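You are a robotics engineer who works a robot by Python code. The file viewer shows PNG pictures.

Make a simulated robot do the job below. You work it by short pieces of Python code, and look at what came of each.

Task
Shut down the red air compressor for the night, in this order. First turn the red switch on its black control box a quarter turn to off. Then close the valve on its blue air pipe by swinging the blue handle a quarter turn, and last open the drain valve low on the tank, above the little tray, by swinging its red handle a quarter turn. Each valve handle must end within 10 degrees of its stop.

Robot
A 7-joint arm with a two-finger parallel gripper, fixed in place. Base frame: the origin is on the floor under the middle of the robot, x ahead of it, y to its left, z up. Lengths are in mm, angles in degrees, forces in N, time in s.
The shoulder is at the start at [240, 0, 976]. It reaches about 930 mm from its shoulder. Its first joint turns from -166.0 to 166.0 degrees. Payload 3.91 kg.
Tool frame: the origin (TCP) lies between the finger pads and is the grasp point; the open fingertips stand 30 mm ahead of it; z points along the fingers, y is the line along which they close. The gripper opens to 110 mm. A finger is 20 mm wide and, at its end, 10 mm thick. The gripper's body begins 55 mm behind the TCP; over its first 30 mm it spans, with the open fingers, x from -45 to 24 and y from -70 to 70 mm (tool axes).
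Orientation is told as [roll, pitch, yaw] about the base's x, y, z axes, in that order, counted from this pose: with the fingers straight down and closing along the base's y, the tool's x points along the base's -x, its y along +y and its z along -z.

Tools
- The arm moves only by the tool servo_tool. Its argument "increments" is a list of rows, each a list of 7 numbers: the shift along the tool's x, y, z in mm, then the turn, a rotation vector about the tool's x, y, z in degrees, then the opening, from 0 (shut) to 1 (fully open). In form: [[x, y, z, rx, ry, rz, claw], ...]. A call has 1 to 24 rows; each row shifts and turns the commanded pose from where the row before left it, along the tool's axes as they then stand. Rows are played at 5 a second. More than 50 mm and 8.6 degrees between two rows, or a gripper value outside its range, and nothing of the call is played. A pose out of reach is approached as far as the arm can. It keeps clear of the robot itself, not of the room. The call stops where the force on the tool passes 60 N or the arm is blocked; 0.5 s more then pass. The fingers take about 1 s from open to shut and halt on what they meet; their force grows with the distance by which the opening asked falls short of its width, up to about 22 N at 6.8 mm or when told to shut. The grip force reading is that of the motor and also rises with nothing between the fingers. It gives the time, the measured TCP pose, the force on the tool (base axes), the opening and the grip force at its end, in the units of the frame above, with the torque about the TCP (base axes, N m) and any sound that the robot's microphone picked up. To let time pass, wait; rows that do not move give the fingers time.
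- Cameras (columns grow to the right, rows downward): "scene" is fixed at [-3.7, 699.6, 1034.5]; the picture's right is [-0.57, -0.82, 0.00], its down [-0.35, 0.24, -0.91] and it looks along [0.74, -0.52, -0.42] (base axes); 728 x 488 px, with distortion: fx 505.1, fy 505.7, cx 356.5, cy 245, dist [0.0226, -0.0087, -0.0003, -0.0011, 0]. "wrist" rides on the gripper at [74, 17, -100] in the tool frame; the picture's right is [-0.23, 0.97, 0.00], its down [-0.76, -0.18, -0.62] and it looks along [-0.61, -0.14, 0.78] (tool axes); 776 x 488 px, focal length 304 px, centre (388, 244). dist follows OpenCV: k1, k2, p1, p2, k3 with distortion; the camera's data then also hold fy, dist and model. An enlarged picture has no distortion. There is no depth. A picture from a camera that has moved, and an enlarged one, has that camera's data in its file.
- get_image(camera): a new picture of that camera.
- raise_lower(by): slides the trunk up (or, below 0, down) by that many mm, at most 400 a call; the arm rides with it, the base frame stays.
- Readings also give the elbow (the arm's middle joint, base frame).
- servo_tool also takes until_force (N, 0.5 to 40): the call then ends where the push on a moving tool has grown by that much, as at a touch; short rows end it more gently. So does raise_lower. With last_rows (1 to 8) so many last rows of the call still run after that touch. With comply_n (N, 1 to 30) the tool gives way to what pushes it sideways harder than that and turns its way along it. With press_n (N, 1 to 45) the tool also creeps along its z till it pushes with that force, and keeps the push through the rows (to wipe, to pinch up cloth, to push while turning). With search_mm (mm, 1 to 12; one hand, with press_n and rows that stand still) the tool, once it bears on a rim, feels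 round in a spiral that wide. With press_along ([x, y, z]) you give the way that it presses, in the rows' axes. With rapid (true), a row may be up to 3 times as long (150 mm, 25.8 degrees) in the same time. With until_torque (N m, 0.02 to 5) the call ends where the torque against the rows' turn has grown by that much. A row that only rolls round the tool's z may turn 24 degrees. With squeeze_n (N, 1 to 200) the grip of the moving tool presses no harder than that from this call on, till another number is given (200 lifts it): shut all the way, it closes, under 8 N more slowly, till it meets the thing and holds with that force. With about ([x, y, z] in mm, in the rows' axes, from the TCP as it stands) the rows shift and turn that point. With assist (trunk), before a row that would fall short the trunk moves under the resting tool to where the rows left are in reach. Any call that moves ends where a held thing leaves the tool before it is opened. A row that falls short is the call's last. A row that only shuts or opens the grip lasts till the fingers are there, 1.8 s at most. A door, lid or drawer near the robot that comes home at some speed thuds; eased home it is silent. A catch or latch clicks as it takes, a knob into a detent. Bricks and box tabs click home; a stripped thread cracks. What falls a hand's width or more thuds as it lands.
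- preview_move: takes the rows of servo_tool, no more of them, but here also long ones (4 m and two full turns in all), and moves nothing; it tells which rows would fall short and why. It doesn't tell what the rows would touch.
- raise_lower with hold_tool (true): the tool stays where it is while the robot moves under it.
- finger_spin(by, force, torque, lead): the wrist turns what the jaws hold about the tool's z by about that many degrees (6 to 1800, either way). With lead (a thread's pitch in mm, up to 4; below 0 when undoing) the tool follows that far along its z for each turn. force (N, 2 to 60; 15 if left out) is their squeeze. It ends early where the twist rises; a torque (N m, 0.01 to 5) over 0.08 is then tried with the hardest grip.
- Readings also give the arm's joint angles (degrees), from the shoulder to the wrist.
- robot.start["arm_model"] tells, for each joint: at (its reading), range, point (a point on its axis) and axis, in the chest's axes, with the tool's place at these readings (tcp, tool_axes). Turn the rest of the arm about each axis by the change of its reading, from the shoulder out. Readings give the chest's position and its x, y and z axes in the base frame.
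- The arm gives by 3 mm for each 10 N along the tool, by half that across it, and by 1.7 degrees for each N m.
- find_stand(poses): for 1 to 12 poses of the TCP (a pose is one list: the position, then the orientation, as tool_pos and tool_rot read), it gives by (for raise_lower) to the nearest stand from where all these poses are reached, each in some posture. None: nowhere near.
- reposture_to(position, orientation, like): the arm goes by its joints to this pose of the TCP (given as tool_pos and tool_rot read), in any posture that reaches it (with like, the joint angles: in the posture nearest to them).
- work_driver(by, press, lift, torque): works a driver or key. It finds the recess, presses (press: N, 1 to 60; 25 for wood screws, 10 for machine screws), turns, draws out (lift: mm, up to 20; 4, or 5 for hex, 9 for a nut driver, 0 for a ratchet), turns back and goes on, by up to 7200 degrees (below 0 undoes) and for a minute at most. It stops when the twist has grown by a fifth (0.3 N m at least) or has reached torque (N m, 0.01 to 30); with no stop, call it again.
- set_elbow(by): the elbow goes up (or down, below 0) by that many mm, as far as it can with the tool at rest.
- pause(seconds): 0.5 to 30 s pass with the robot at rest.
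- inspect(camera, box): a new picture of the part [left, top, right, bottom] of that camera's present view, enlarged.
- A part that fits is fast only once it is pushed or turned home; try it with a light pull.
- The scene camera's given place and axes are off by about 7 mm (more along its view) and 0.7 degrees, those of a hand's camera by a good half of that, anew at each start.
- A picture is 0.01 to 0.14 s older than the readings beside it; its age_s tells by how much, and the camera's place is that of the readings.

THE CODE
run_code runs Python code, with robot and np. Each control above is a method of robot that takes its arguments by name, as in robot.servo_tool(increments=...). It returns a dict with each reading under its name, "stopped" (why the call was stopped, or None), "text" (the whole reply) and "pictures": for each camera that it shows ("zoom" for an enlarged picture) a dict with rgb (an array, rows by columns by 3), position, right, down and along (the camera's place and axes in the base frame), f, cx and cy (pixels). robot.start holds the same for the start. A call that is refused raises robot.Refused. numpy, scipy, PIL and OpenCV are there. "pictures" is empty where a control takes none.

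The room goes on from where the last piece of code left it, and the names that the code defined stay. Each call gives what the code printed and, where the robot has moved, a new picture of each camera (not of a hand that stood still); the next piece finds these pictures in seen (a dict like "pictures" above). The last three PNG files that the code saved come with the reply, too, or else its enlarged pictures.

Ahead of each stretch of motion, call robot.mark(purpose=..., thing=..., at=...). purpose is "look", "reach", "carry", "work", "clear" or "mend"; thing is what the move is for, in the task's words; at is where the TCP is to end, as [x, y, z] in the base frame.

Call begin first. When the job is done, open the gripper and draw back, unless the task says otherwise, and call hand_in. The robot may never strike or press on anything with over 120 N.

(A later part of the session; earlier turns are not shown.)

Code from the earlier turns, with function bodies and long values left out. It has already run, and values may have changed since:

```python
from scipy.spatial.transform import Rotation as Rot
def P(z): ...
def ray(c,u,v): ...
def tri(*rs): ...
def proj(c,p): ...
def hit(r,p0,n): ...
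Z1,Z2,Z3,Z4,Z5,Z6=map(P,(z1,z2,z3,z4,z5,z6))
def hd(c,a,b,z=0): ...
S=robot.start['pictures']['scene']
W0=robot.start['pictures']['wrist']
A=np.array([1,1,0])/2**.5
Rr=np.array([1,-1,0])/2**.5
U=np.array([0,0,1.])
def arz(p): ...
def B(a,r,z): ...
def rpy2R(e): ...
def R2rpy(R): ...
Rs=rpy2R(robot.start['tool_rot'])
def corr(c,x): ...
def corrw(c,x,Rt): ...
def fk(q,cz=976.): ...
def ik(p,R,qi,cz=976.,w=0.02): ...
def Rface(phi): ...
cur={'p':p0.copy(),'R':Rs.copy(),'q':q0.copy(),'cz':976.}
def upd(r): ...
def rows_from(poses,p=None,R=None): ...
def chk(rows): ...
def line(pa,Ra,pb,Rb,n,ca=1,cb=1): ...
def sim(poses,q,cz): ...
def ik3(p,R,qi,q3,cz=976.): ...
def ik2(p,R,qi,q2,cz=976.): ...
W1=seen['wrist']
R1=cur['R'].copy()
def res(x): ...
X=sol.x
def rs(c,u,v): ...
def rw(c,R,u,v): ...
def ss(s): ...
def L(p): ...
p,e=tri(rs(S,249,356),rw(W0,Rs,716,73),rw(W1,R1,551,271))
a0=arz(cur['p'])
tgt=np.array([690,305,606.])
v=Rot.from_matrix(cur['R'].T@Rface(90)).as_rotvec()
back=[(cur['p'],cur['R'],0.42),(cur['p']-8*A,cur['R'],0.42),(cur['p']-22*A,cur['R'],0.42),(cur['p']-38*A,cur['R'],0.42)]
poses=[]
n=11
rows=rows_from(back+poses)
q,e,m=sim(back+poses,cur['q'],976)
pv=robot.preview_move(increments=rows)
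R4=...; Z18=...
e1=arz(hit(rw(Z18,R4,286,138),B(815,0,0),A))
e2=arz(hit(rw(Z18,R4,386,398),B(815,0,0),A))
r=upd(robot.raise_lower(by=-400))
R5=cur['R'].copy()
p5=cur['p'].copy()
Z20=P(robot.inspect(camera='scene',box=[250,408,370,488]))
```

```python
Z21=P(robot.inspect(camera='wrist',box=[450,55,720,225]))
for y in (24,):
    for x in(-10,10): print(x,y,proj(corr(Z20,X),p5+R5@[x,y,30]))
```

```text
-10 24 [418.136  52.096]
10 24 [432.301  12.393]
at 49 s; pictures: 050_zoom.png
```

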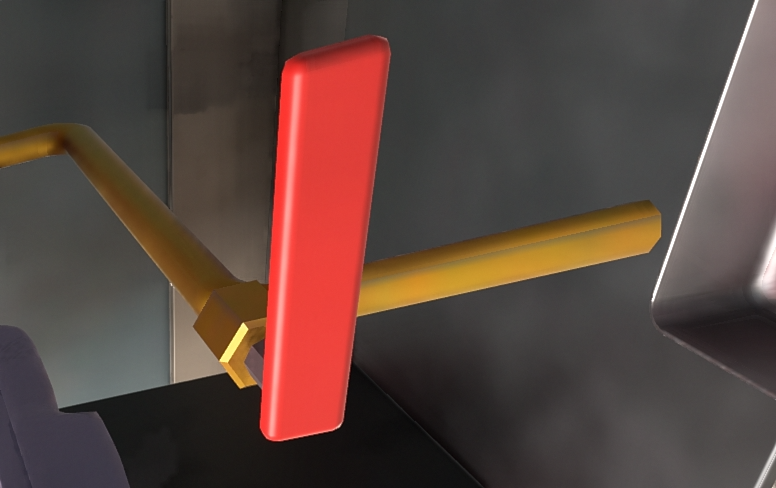

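```python
for dv in (0,11):
  for nm,s,w in (('tip top',(303,113),(296,72)),('tip bot',(306,143),(388,50)),('root top',(236,287),(272,440)),('root bot',(240,319),(341,429))):
    p,e=tri(rs(Z20,s[0],s[1]+dv),rw(Z21,R5,*w));print(dv,nm,arz(p),e)
for a in (770,773):
  for uv in ((296,72),(389,50),(272,441),(342,429)): print(uv,arz(hit(rw(Z21,R5,*uv),B(a,0,0),A)))
print('stem',arz(hit(rs(Z20,198,277),B(0,0,205),U)),arz(hit(rs(Z20,198,288),B(0,0,205),U)))
print('tray rim',arz(tri(rs(Z20,75,414),rw(W0 if False else Z4,Rs,222,320))[0]))
def approach(tg,phi,n,c):
    a0=arz(cur['p']);v=Rot.from_matrix(cur['R'].T@Rface(phi)).as_rotvec();poses=[]
    for i in range(1,n+1):
        s=i/n;t=ss(s)
        poses.append((B(a0[0]+(tg[0]-a0[0])*t,a0[1]+(tg[1]-a0[1])*t,a0[2]+(tg[2]-a0[2])*t),cur['R']@Rot.from_rotvec(v*t).as_matrix(),c))
    return poses
for sg in (-1,1):
    poses=approach([720,305,205],90,6,.4)+[(B(758,305,205),Rface(90),.4)]
    for k in range(1,12):
        ph=90+sg*k*8.5;poses.append((B(758,250+55*np.sin(np.radians(ph)),205+55*np.cos(np.radians(ph))),Rface(ph),0))
    print(sg,robot.preview_move(increments=rows_from(poses))['text'],sim(poses,cur['q'],cur['cz']))
```

```text
0 tip top [773.175 323.873 209.65 ] [2.9, 2.9]
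0 tip bot [772.575 323.999 194.615] [3.5, 3.5]
0 root top [772.807 242.71  209.463] [3.2, 3.2]
0 root bot [772.09  242.695 194.498] [3.5, 3.5]
11 tip top [773.505 322.559 207.914] [1.1, 1.1]
11 tip bot [772.998 322.69  192.744] [1.7, 1.7]
11 root top [773.171 241.035 207.957] [1.7, 1.7]
11 root bot [772.496 241.008 192.891] [2.0, 2.0]
(296, 72) [770.    322.815 208.391]
(389, 50) [770.    322.38  192.509]
(272, 441) [770.    241.555 207.8  ]
(342, 429) [770.    240.927 192.035]
(296, 72) [773.    321.932 207.12 ]
(389, 50) [773.    321.49  190.969]
(272, 441) [773.    239.3   206.518]
(342, 429) [773.    238.662 190.487]
stem [791.241 251.938 205.   ] [789.757 247.323 205.   ]
tray rim [874.219 319.722  46.461]
-1 every row is in reach (array([  14.811,   65.413, -132.081,   88.249,  -58.97 ,  -58.999,
        -46.99 ]), np.float64(0.002265367064056648), np.float64(14.918784016612932))
1 every row is in reach (array([  14.828,   44.162, -120.959,   63.348,  -85.168,  -49.163,
        151.569]), np.float64(0.002254693452920433), np.float64(16.509711919824042))
at 49 s; pictures: scene, wrist
```

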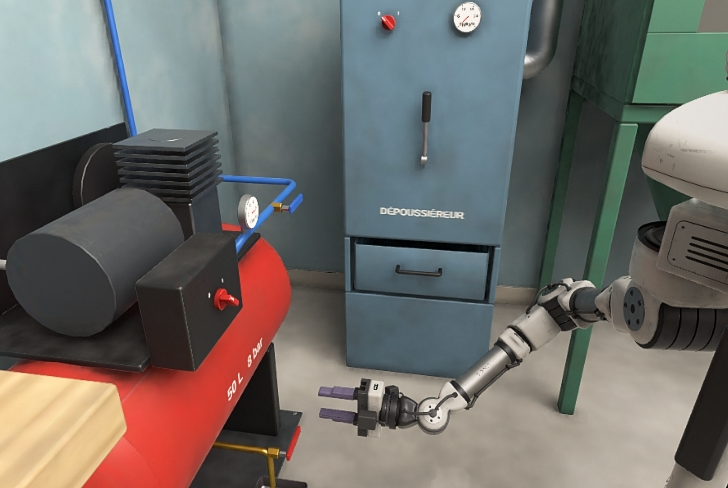

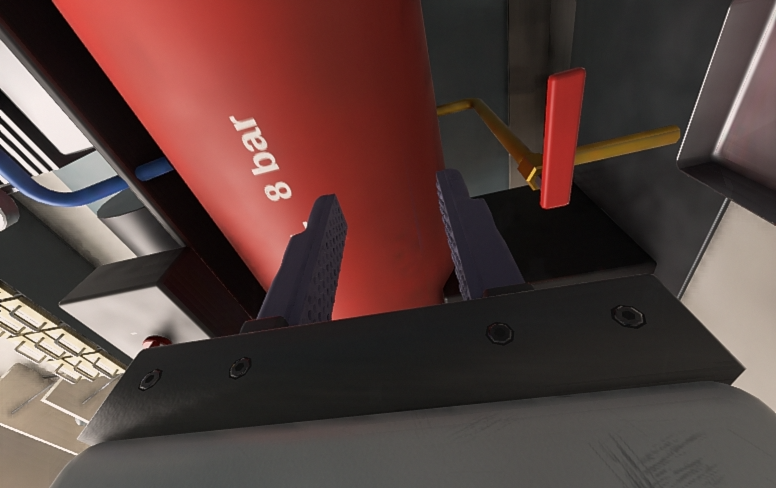

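```python
tg=np.array([759,303.5,200.]);a0=arz(cur['p']);v=Rot.from_matrix(cur['R'].T@Rface(90)).as_rotvec();poses=[];n=12
for i in range(1,n+1):
    s=i/n;t=ss(s/0.65);u=ss((s-0.2)/0.8)
    poses.append((B(a0[0]+(tg[0]-a0[0])*u,a0[1]+(tg[1]-a0[1])*t,a0[2]+(tg[2]-a0[2])*t),cur['R']@Rot.from_rotvec(v*t).as_matrix(),0.42))
rows=rows_from(poses);chk(rows)
pv=robot.preview_move(increments=rows);print(pv['text'])
if 'every row' in pv['text']:
    robot.mark(purpose='reach',thing='red handle of the drain valve',at=L(B(*tg)))
    r=upd(robot.servo_tool(increments=rows))
    R6=cur['R'].copy();p6=cur['p'].copy()
    Z22=P(robot.inspect(camera='wrist',box=[250,140,550,330]))
    Z23=P(robot.inspect(camera='scene',box=[250,408,370,488]))
```

```text
12 max step 20.6 0.25
every row is in reach
time: 51.8
tool_pos: [751.7, 322.5, 200.5]
tool_rot: [-90.1, 0.2, 135.1]
force: [0.1, -0.1, -0.8]
moment: [0.02, -0.01, -0.01]
opening: 45.7
grip_force: 0.1
joint angles: [22.5, 52.8, -124.7, 72.9, -81.7, -46.4, 57.5]
elbow: [504.1, -74.5, 437.2]
joints allow a turn about the tool's z of: [110.0, -240.0]
trunk travel left (down, up): [-184.0, 499.0]
chest position: [140.8, 0.9, 669.1]
chest axes: [[1.0, 0.0, 0.0], [0.0, 1.0, 0.0], [0.0, 0.0, 1.0]]
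arz [759.574 303.49  200.5  ] toolz [ 1.    -0.002  0.002] toolx [0.002 1.    0.003]
at 52 s; pictures: scene, wrist, 056_zoom.png, 057_zoom.png
```

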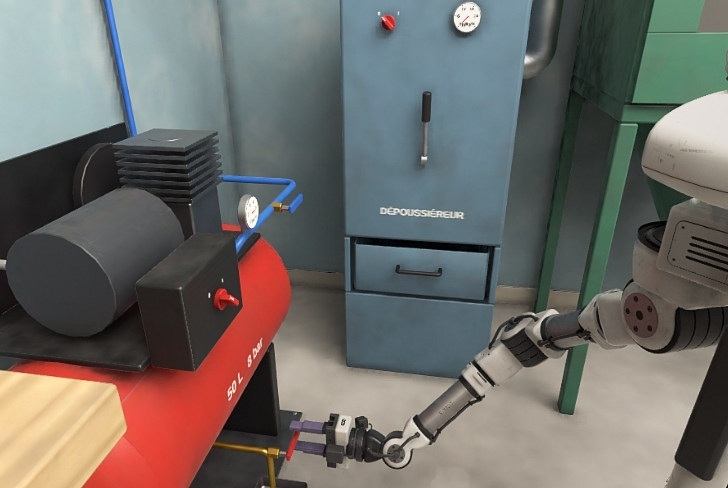

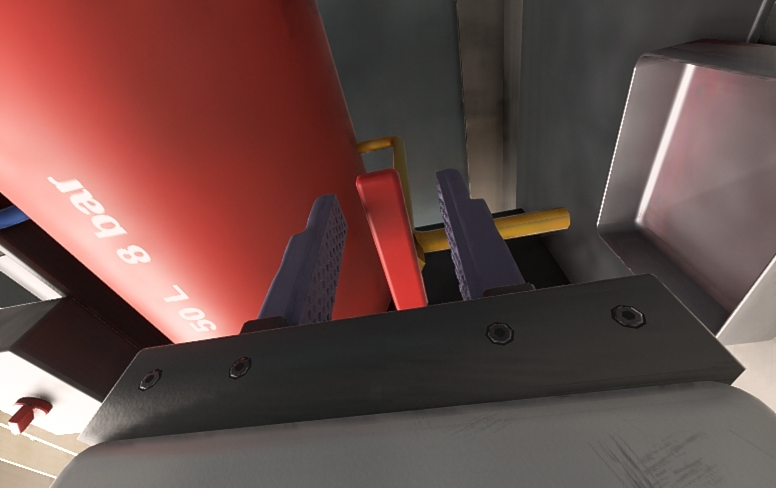

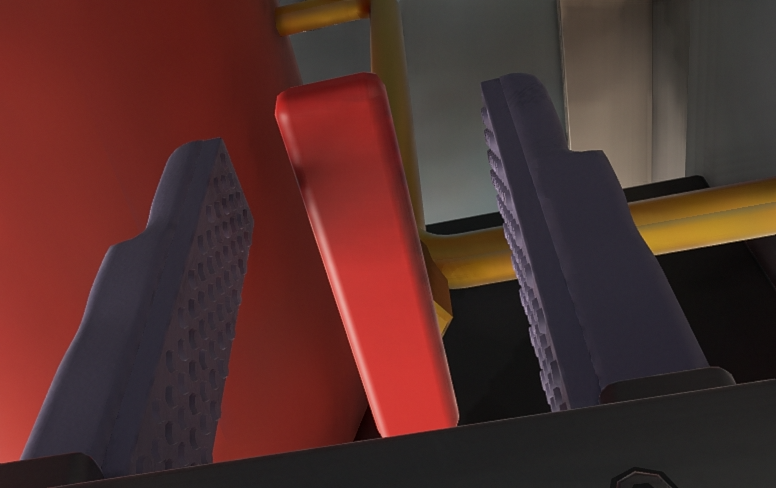

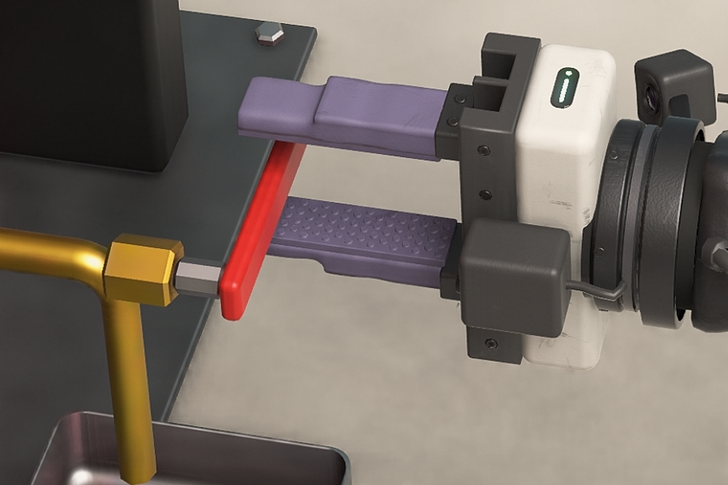

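```python
pts=[arz(hit(rw(Z22,R6,*uv),B(774,0,0),A)) for uv in ((277,116),(385,94),(382,434),(459,420))]
for p in pts:print(p)
print(arz(tri(rw(Z22,R6,286,118),rw(Z21,R5,296,72))[0]),arz(tri(rw(Z22,R6,377,96),rw(Z21,R5,386,50))[0]))
zc=np.mean([p[2] for p in pts]);print(zc)
dz=float(np.clip(zc-cur['p'][2],-3,3))
robot.mark(purpose='reach',thing='red handle of the drain valve',at=L(cur['p']+[0,0,dz]))
r=upd(robot.servo_tool(increments=[[0,-dz,0,0,0,0,0.3],[0,0,0,0,0,0,0]]))
```

```text
[774.    321.401 209.02 ]
[774.    321.277 191.445]
[774.    240.796 208.832]
[774.    241.671 191.449]
[772.157 321.923 207.365] [771.315 322.323 192.456]
200.186439625815
time: 53.0
tool_pos: [751.4, 321.7, 200.0]
tool_rot: [-90.1, 0.1, 135.1]
force: [0.2, 0.5, 1.7]
moment: [0.1, -0.01, 0.02]
opening: 18.0
grip_force: 21.6
joint angles: [22.5, 52.9, -124.7, 73.0, -81.6, -46.4, 57.5]
elbow: [507.6, -79.6, 435.5]
joints allow a turn about the tool's z of: [110.0, -240.0]
trunk travel left (down, up): [-184.0, 499.0]
chest position: [140.7, 0.9, 669.1]
chest axes: [[1.0, 0.0, 0.0002], [0.0, 1.0, 0.0001], [-0.0002, -0.0001, 1.0]]
arz [758.796 303.844 200.   ] toolz [ 1.    -0.002  0.002] toolx [0.002 1.    0.002]
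at 53 s; pictures: scene, wrist
```

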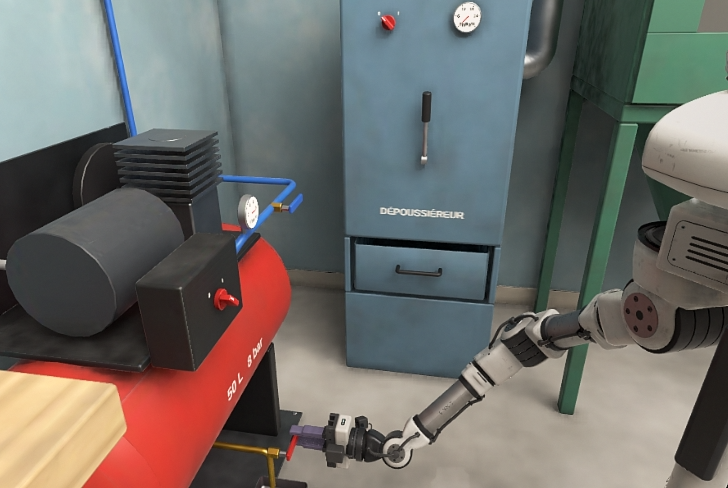

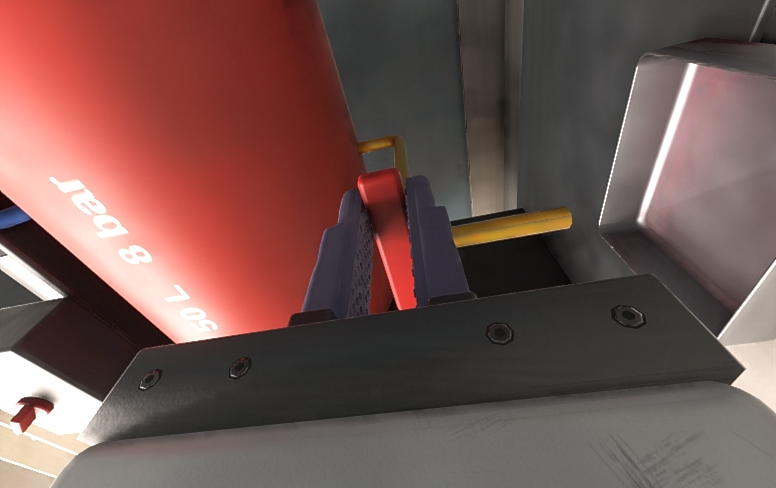

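```python
pivR=B(775,248.5,200.2)
ab=cur['R'].T@(pivR-cur['p']);ab[2]=0;print(ab)
robot.mark(purpose='work',thing='red handle of the drain valve',at=L(B(759,248.5,255.4)))
r=upd(robot.servo_tool(increments=[[0,0,0,0,0,-d,0] for d in (1,1.5,2,2.5)],about=L(ab),until_force=20))
if not r['stopped'] and r['opening']<18.6 and cur['p'][2]>203.5:
    ds=[3,4]+[5]*14+[3,2,2,1];print(sum(ds)+7)
    r=upd(robot.servo_tool(increments=[[0,0,0,0,0,-d,0] for d in ds],about=L(ab),until_force=22))
```

```text
[-55.315  -0.268   0.   ]
time: 54.2
tool_pos: [750.9, 320.7, 206.6]
tool_rot: [-90.1, 6.7, 135.1]
force: [-0.2, -0.1, 0.8]
moment: [0.11, -0.14, 0.05]
opening: 18.0
grip_force: 22.0
joint angles: [23.1, 53.6, -124.8, 74.6, -80.5, -46.2, 49.7]
elbow: [505.6, -82.1, 440.0]
joints allow a turn about the tool's z of: [120.0, -230.0]
trunk travel left (down, up): [-184.0, 499.0]
chest position: [140.8, 0.9, 669.1]
chest axes: [[1.0, 0.0, 0.0001], [0.0, 1.0, 0.0001], [-0.0001, -0.0001, 1.0]]
arz [757.736 304.197 206.6  ] toolz [ 1.    -0.002  0.002] toolx [0.002 0.993 0.117]
92
time: 58.6
tool_pos: [714.2, 360.1, 253.8]
tool_rot: [103.0, 89.2, -32.1]
force: [3.2, -6.4, 1.6]
moment: [0.51, 0.43, 0.15]
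opening: 17.7
grip_force: 21.9
joint angles: [16.9, 62.4, -129.9, 86.9, -62.2, -56.3, -45.2]
elbow: [540.5, -64.1, 483.7]
joints allow a turn about the tool's z of: [110.0, -140.0]
trunk travel left (down, up): [-184.0, 499.0]
chest position: [140.7, 0.8, 669.4]
chest axes: [[1.0, 0.0, 0.0002], [0.0, 1.0, 0.0001], [-0.0002, -0.0001, 1.0]]
arz [759.645 250.387 253.8  ] toolz [1.    0.002 0.003] toolx [-0.003 -0.014  1.   ]
at 59 s; pictures: scene, wrist
```

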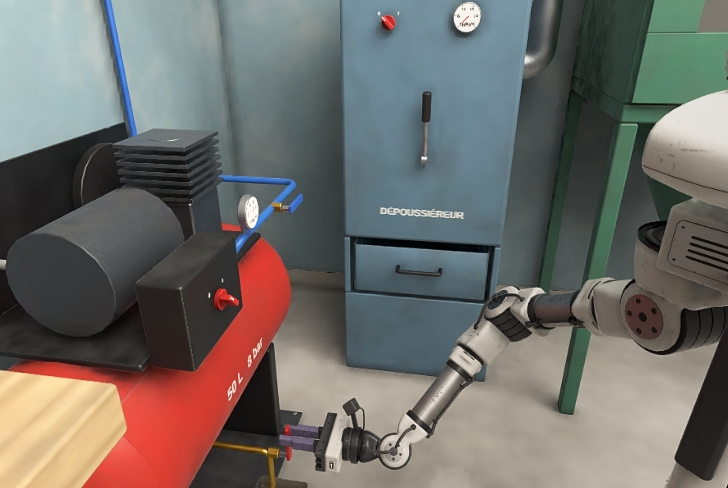

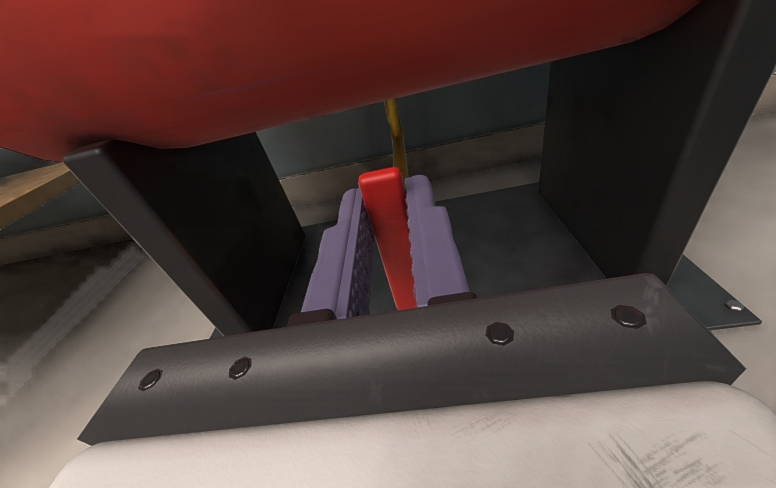

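```python
p=cur['p'];R=cur['R']
poses=[(p,R,0.42)]+[(p-d*A+h*U+w*Rr,R,c) for d,h,w,c in ((8,0,0,.55),(22,0,0,.7),(42,6,4,.85),(62,18,12,1),(78,34,22,1),(87,46,30,1),(90,50,33,1))]
rows=rows_from(poses);pv=robot.preview_move(increments=rows);print(pv['text'])
if 'every row' in pv['text']:
    robot.mark(purpose='clear',thing='red handle of the drain valve',at=L(poses[-1][0]))
    r=upd(robot.servo_tool(increments=rows))
    R7=cur['R'].copy()
    Z24=P(robot.inspect(camera='wrist',box=[220,110,520,310]))
    Z25=P(robot.inspect(camera='scene',box=[220,395,360,488]))
    Z26=P(robot.inspect(camera='scene',box=[130,165,370,325]))
```

```text
every row is in reach
time: 61.4
tool_pos: [670.5, 274.8, 305.5]
tool_rot: [87.2, 87.9, -47.9]
force: [-0.7, 0.5, -0.2]
moment: [-0.01, -0.03, 0.02]
opening: 110.0
grip_force: 0.0
joint angles: [31.9, 71.0, -137.7, 108.1, -63.0, -59.7, -51.5]
elbow: [536.2, -154.8, 526.8]
joints allow a turn about the tool's z of: [120.0, -130.0]
trunk travel left (down, up): [-183.0, 499.0]
chest position: [140.8, 0.9, 669.4]
chest axes: [[1.0, 0.0, 0.0], [0.0, 1.0, 0.0], [0.0, 0.0, 1.0]]
arz [668.428 279.802 305.5  ] toolz [ 1.     0.002 -0.002] toolx [ 0.002 -0.037  0.999]
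at 61 s; pictures: scene, wrist, 066_zoom.png, 067_zoom.png, 068_zoom.png
```

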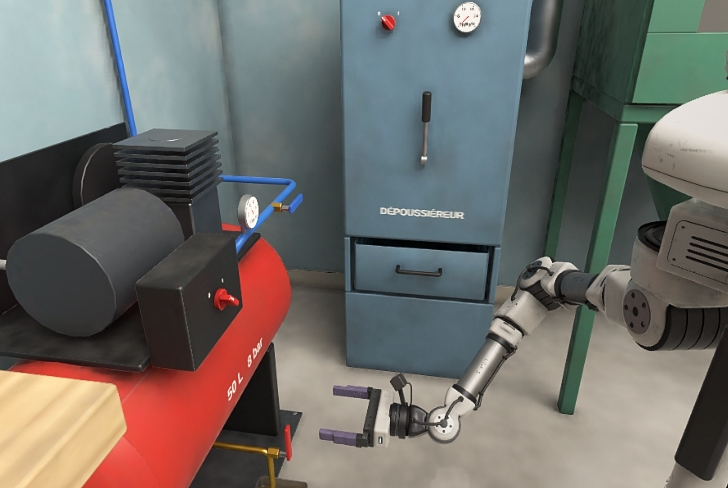

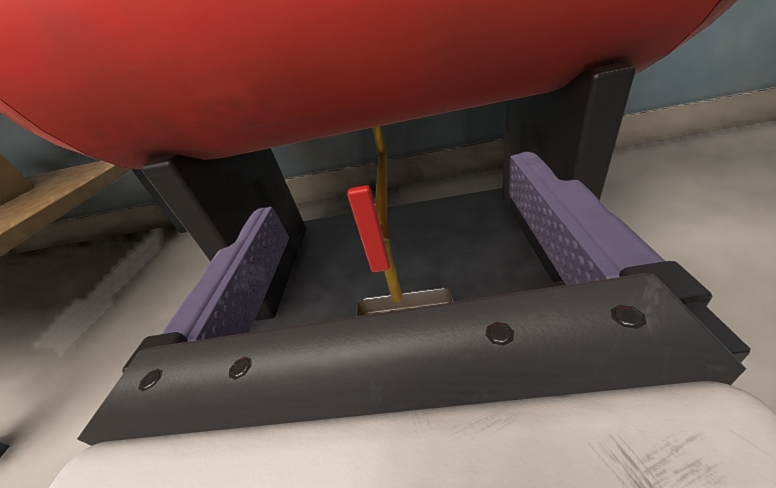

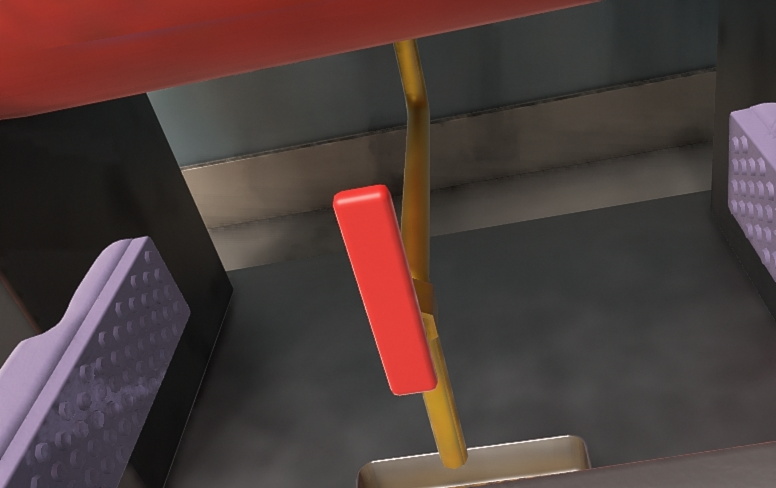

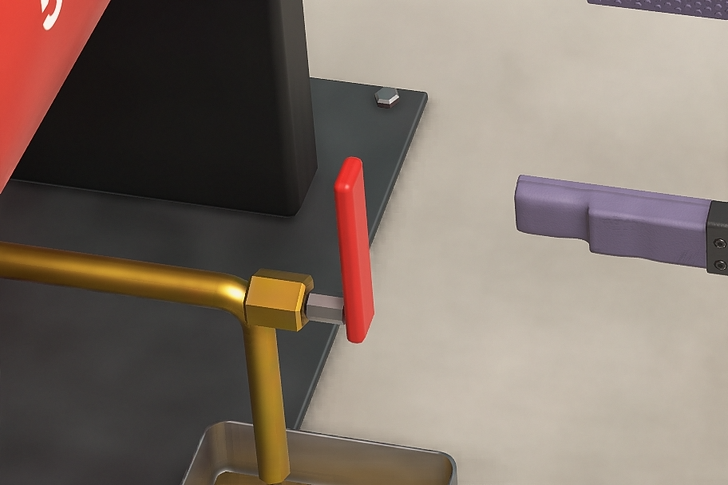

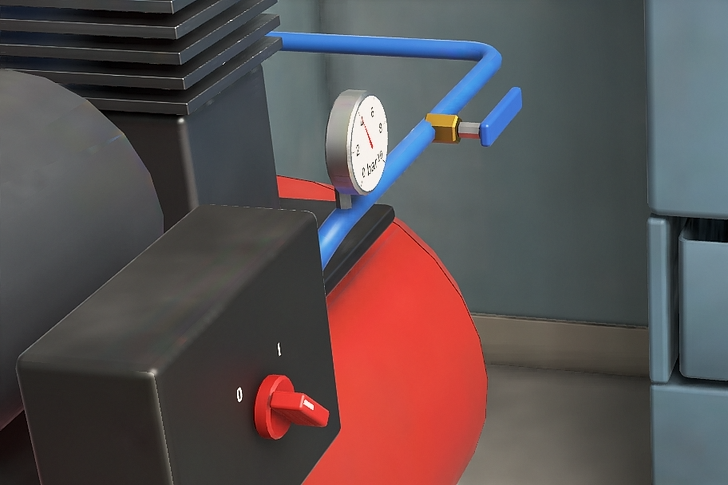

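```python
e1=arz(hit(rw(Z24,R7,334,210),B(775,0,0),A));e2=arz(hit(rw(Z24,R7,390,388),B(775,0,0),A));print('red angle from upright',np.degrees(np.arctan2(e1[1]-e2[1],e1[2]-e2[2])))
print(robot.pause(seconds=4)['text'])
robot.inspect(camera='scene',box=[170,170,330,320]);robot.inspect(camera='scene',box=[220,395,360,488])
```

```text
red angle from upright 0.03512447645337774
time: 65.4
tool_pos: [670.7, 275.0, 305.5]
tool_rot: [89.4, 87.9, -45.9]
force: [0.0, 0.2, -0.5]
mean force: [0.11, -0.07, -0.03]
moment: [0.0, 0.0, -0.03]
opening: 110.0
grip_force: 0.1
joint angles: [31.9, 71.0, -137.7, 108.1, -63.1, -59.7, -51.4]
elbow: [534.8, -154.8, 522.5]
trunk travel left (down, up): [-183.0, 499.0]
chest position: [140.8, 0.9, 669.4]
chest axes: [[1.0, 0.0, 0.0], [0.0, 1.0, 0.0], [0.0, 0.0, 1.0]]
at 65 s; pictures: scene, wrist, 071_zoom.png, 072_zoom.png
```

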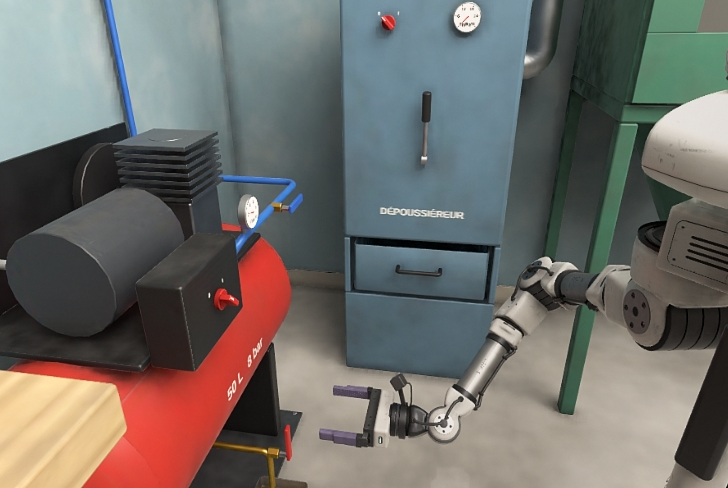

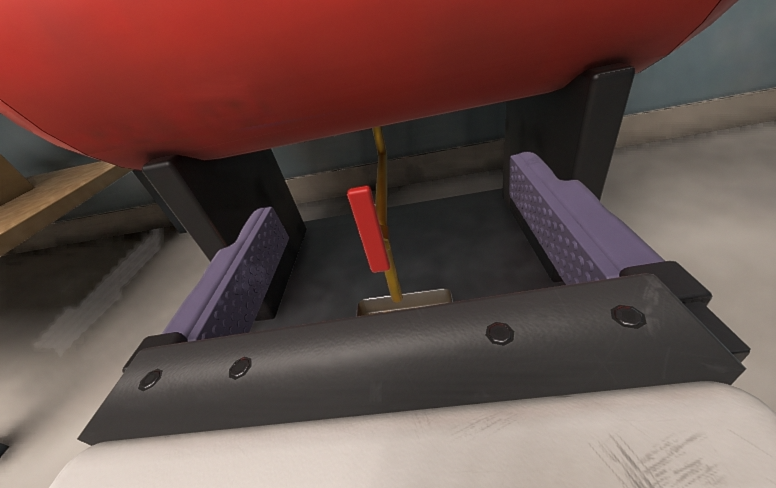

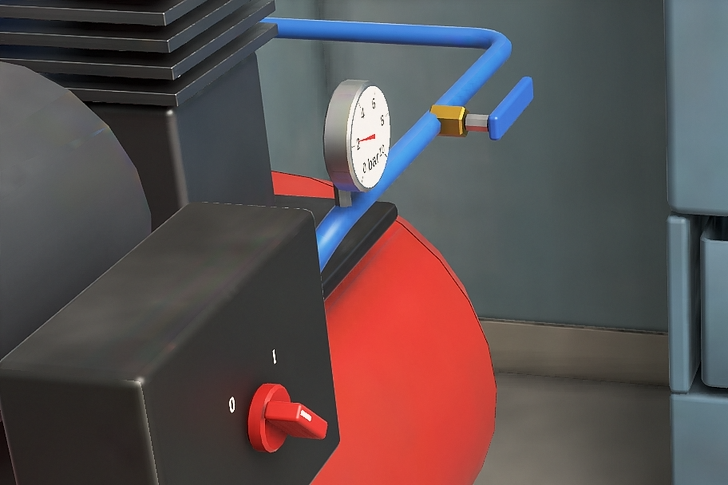

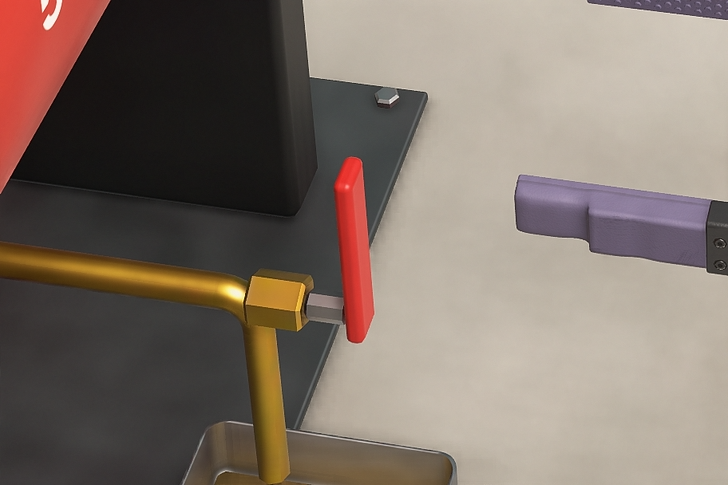

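Request:
hand_in()

```text
Handed in.
```

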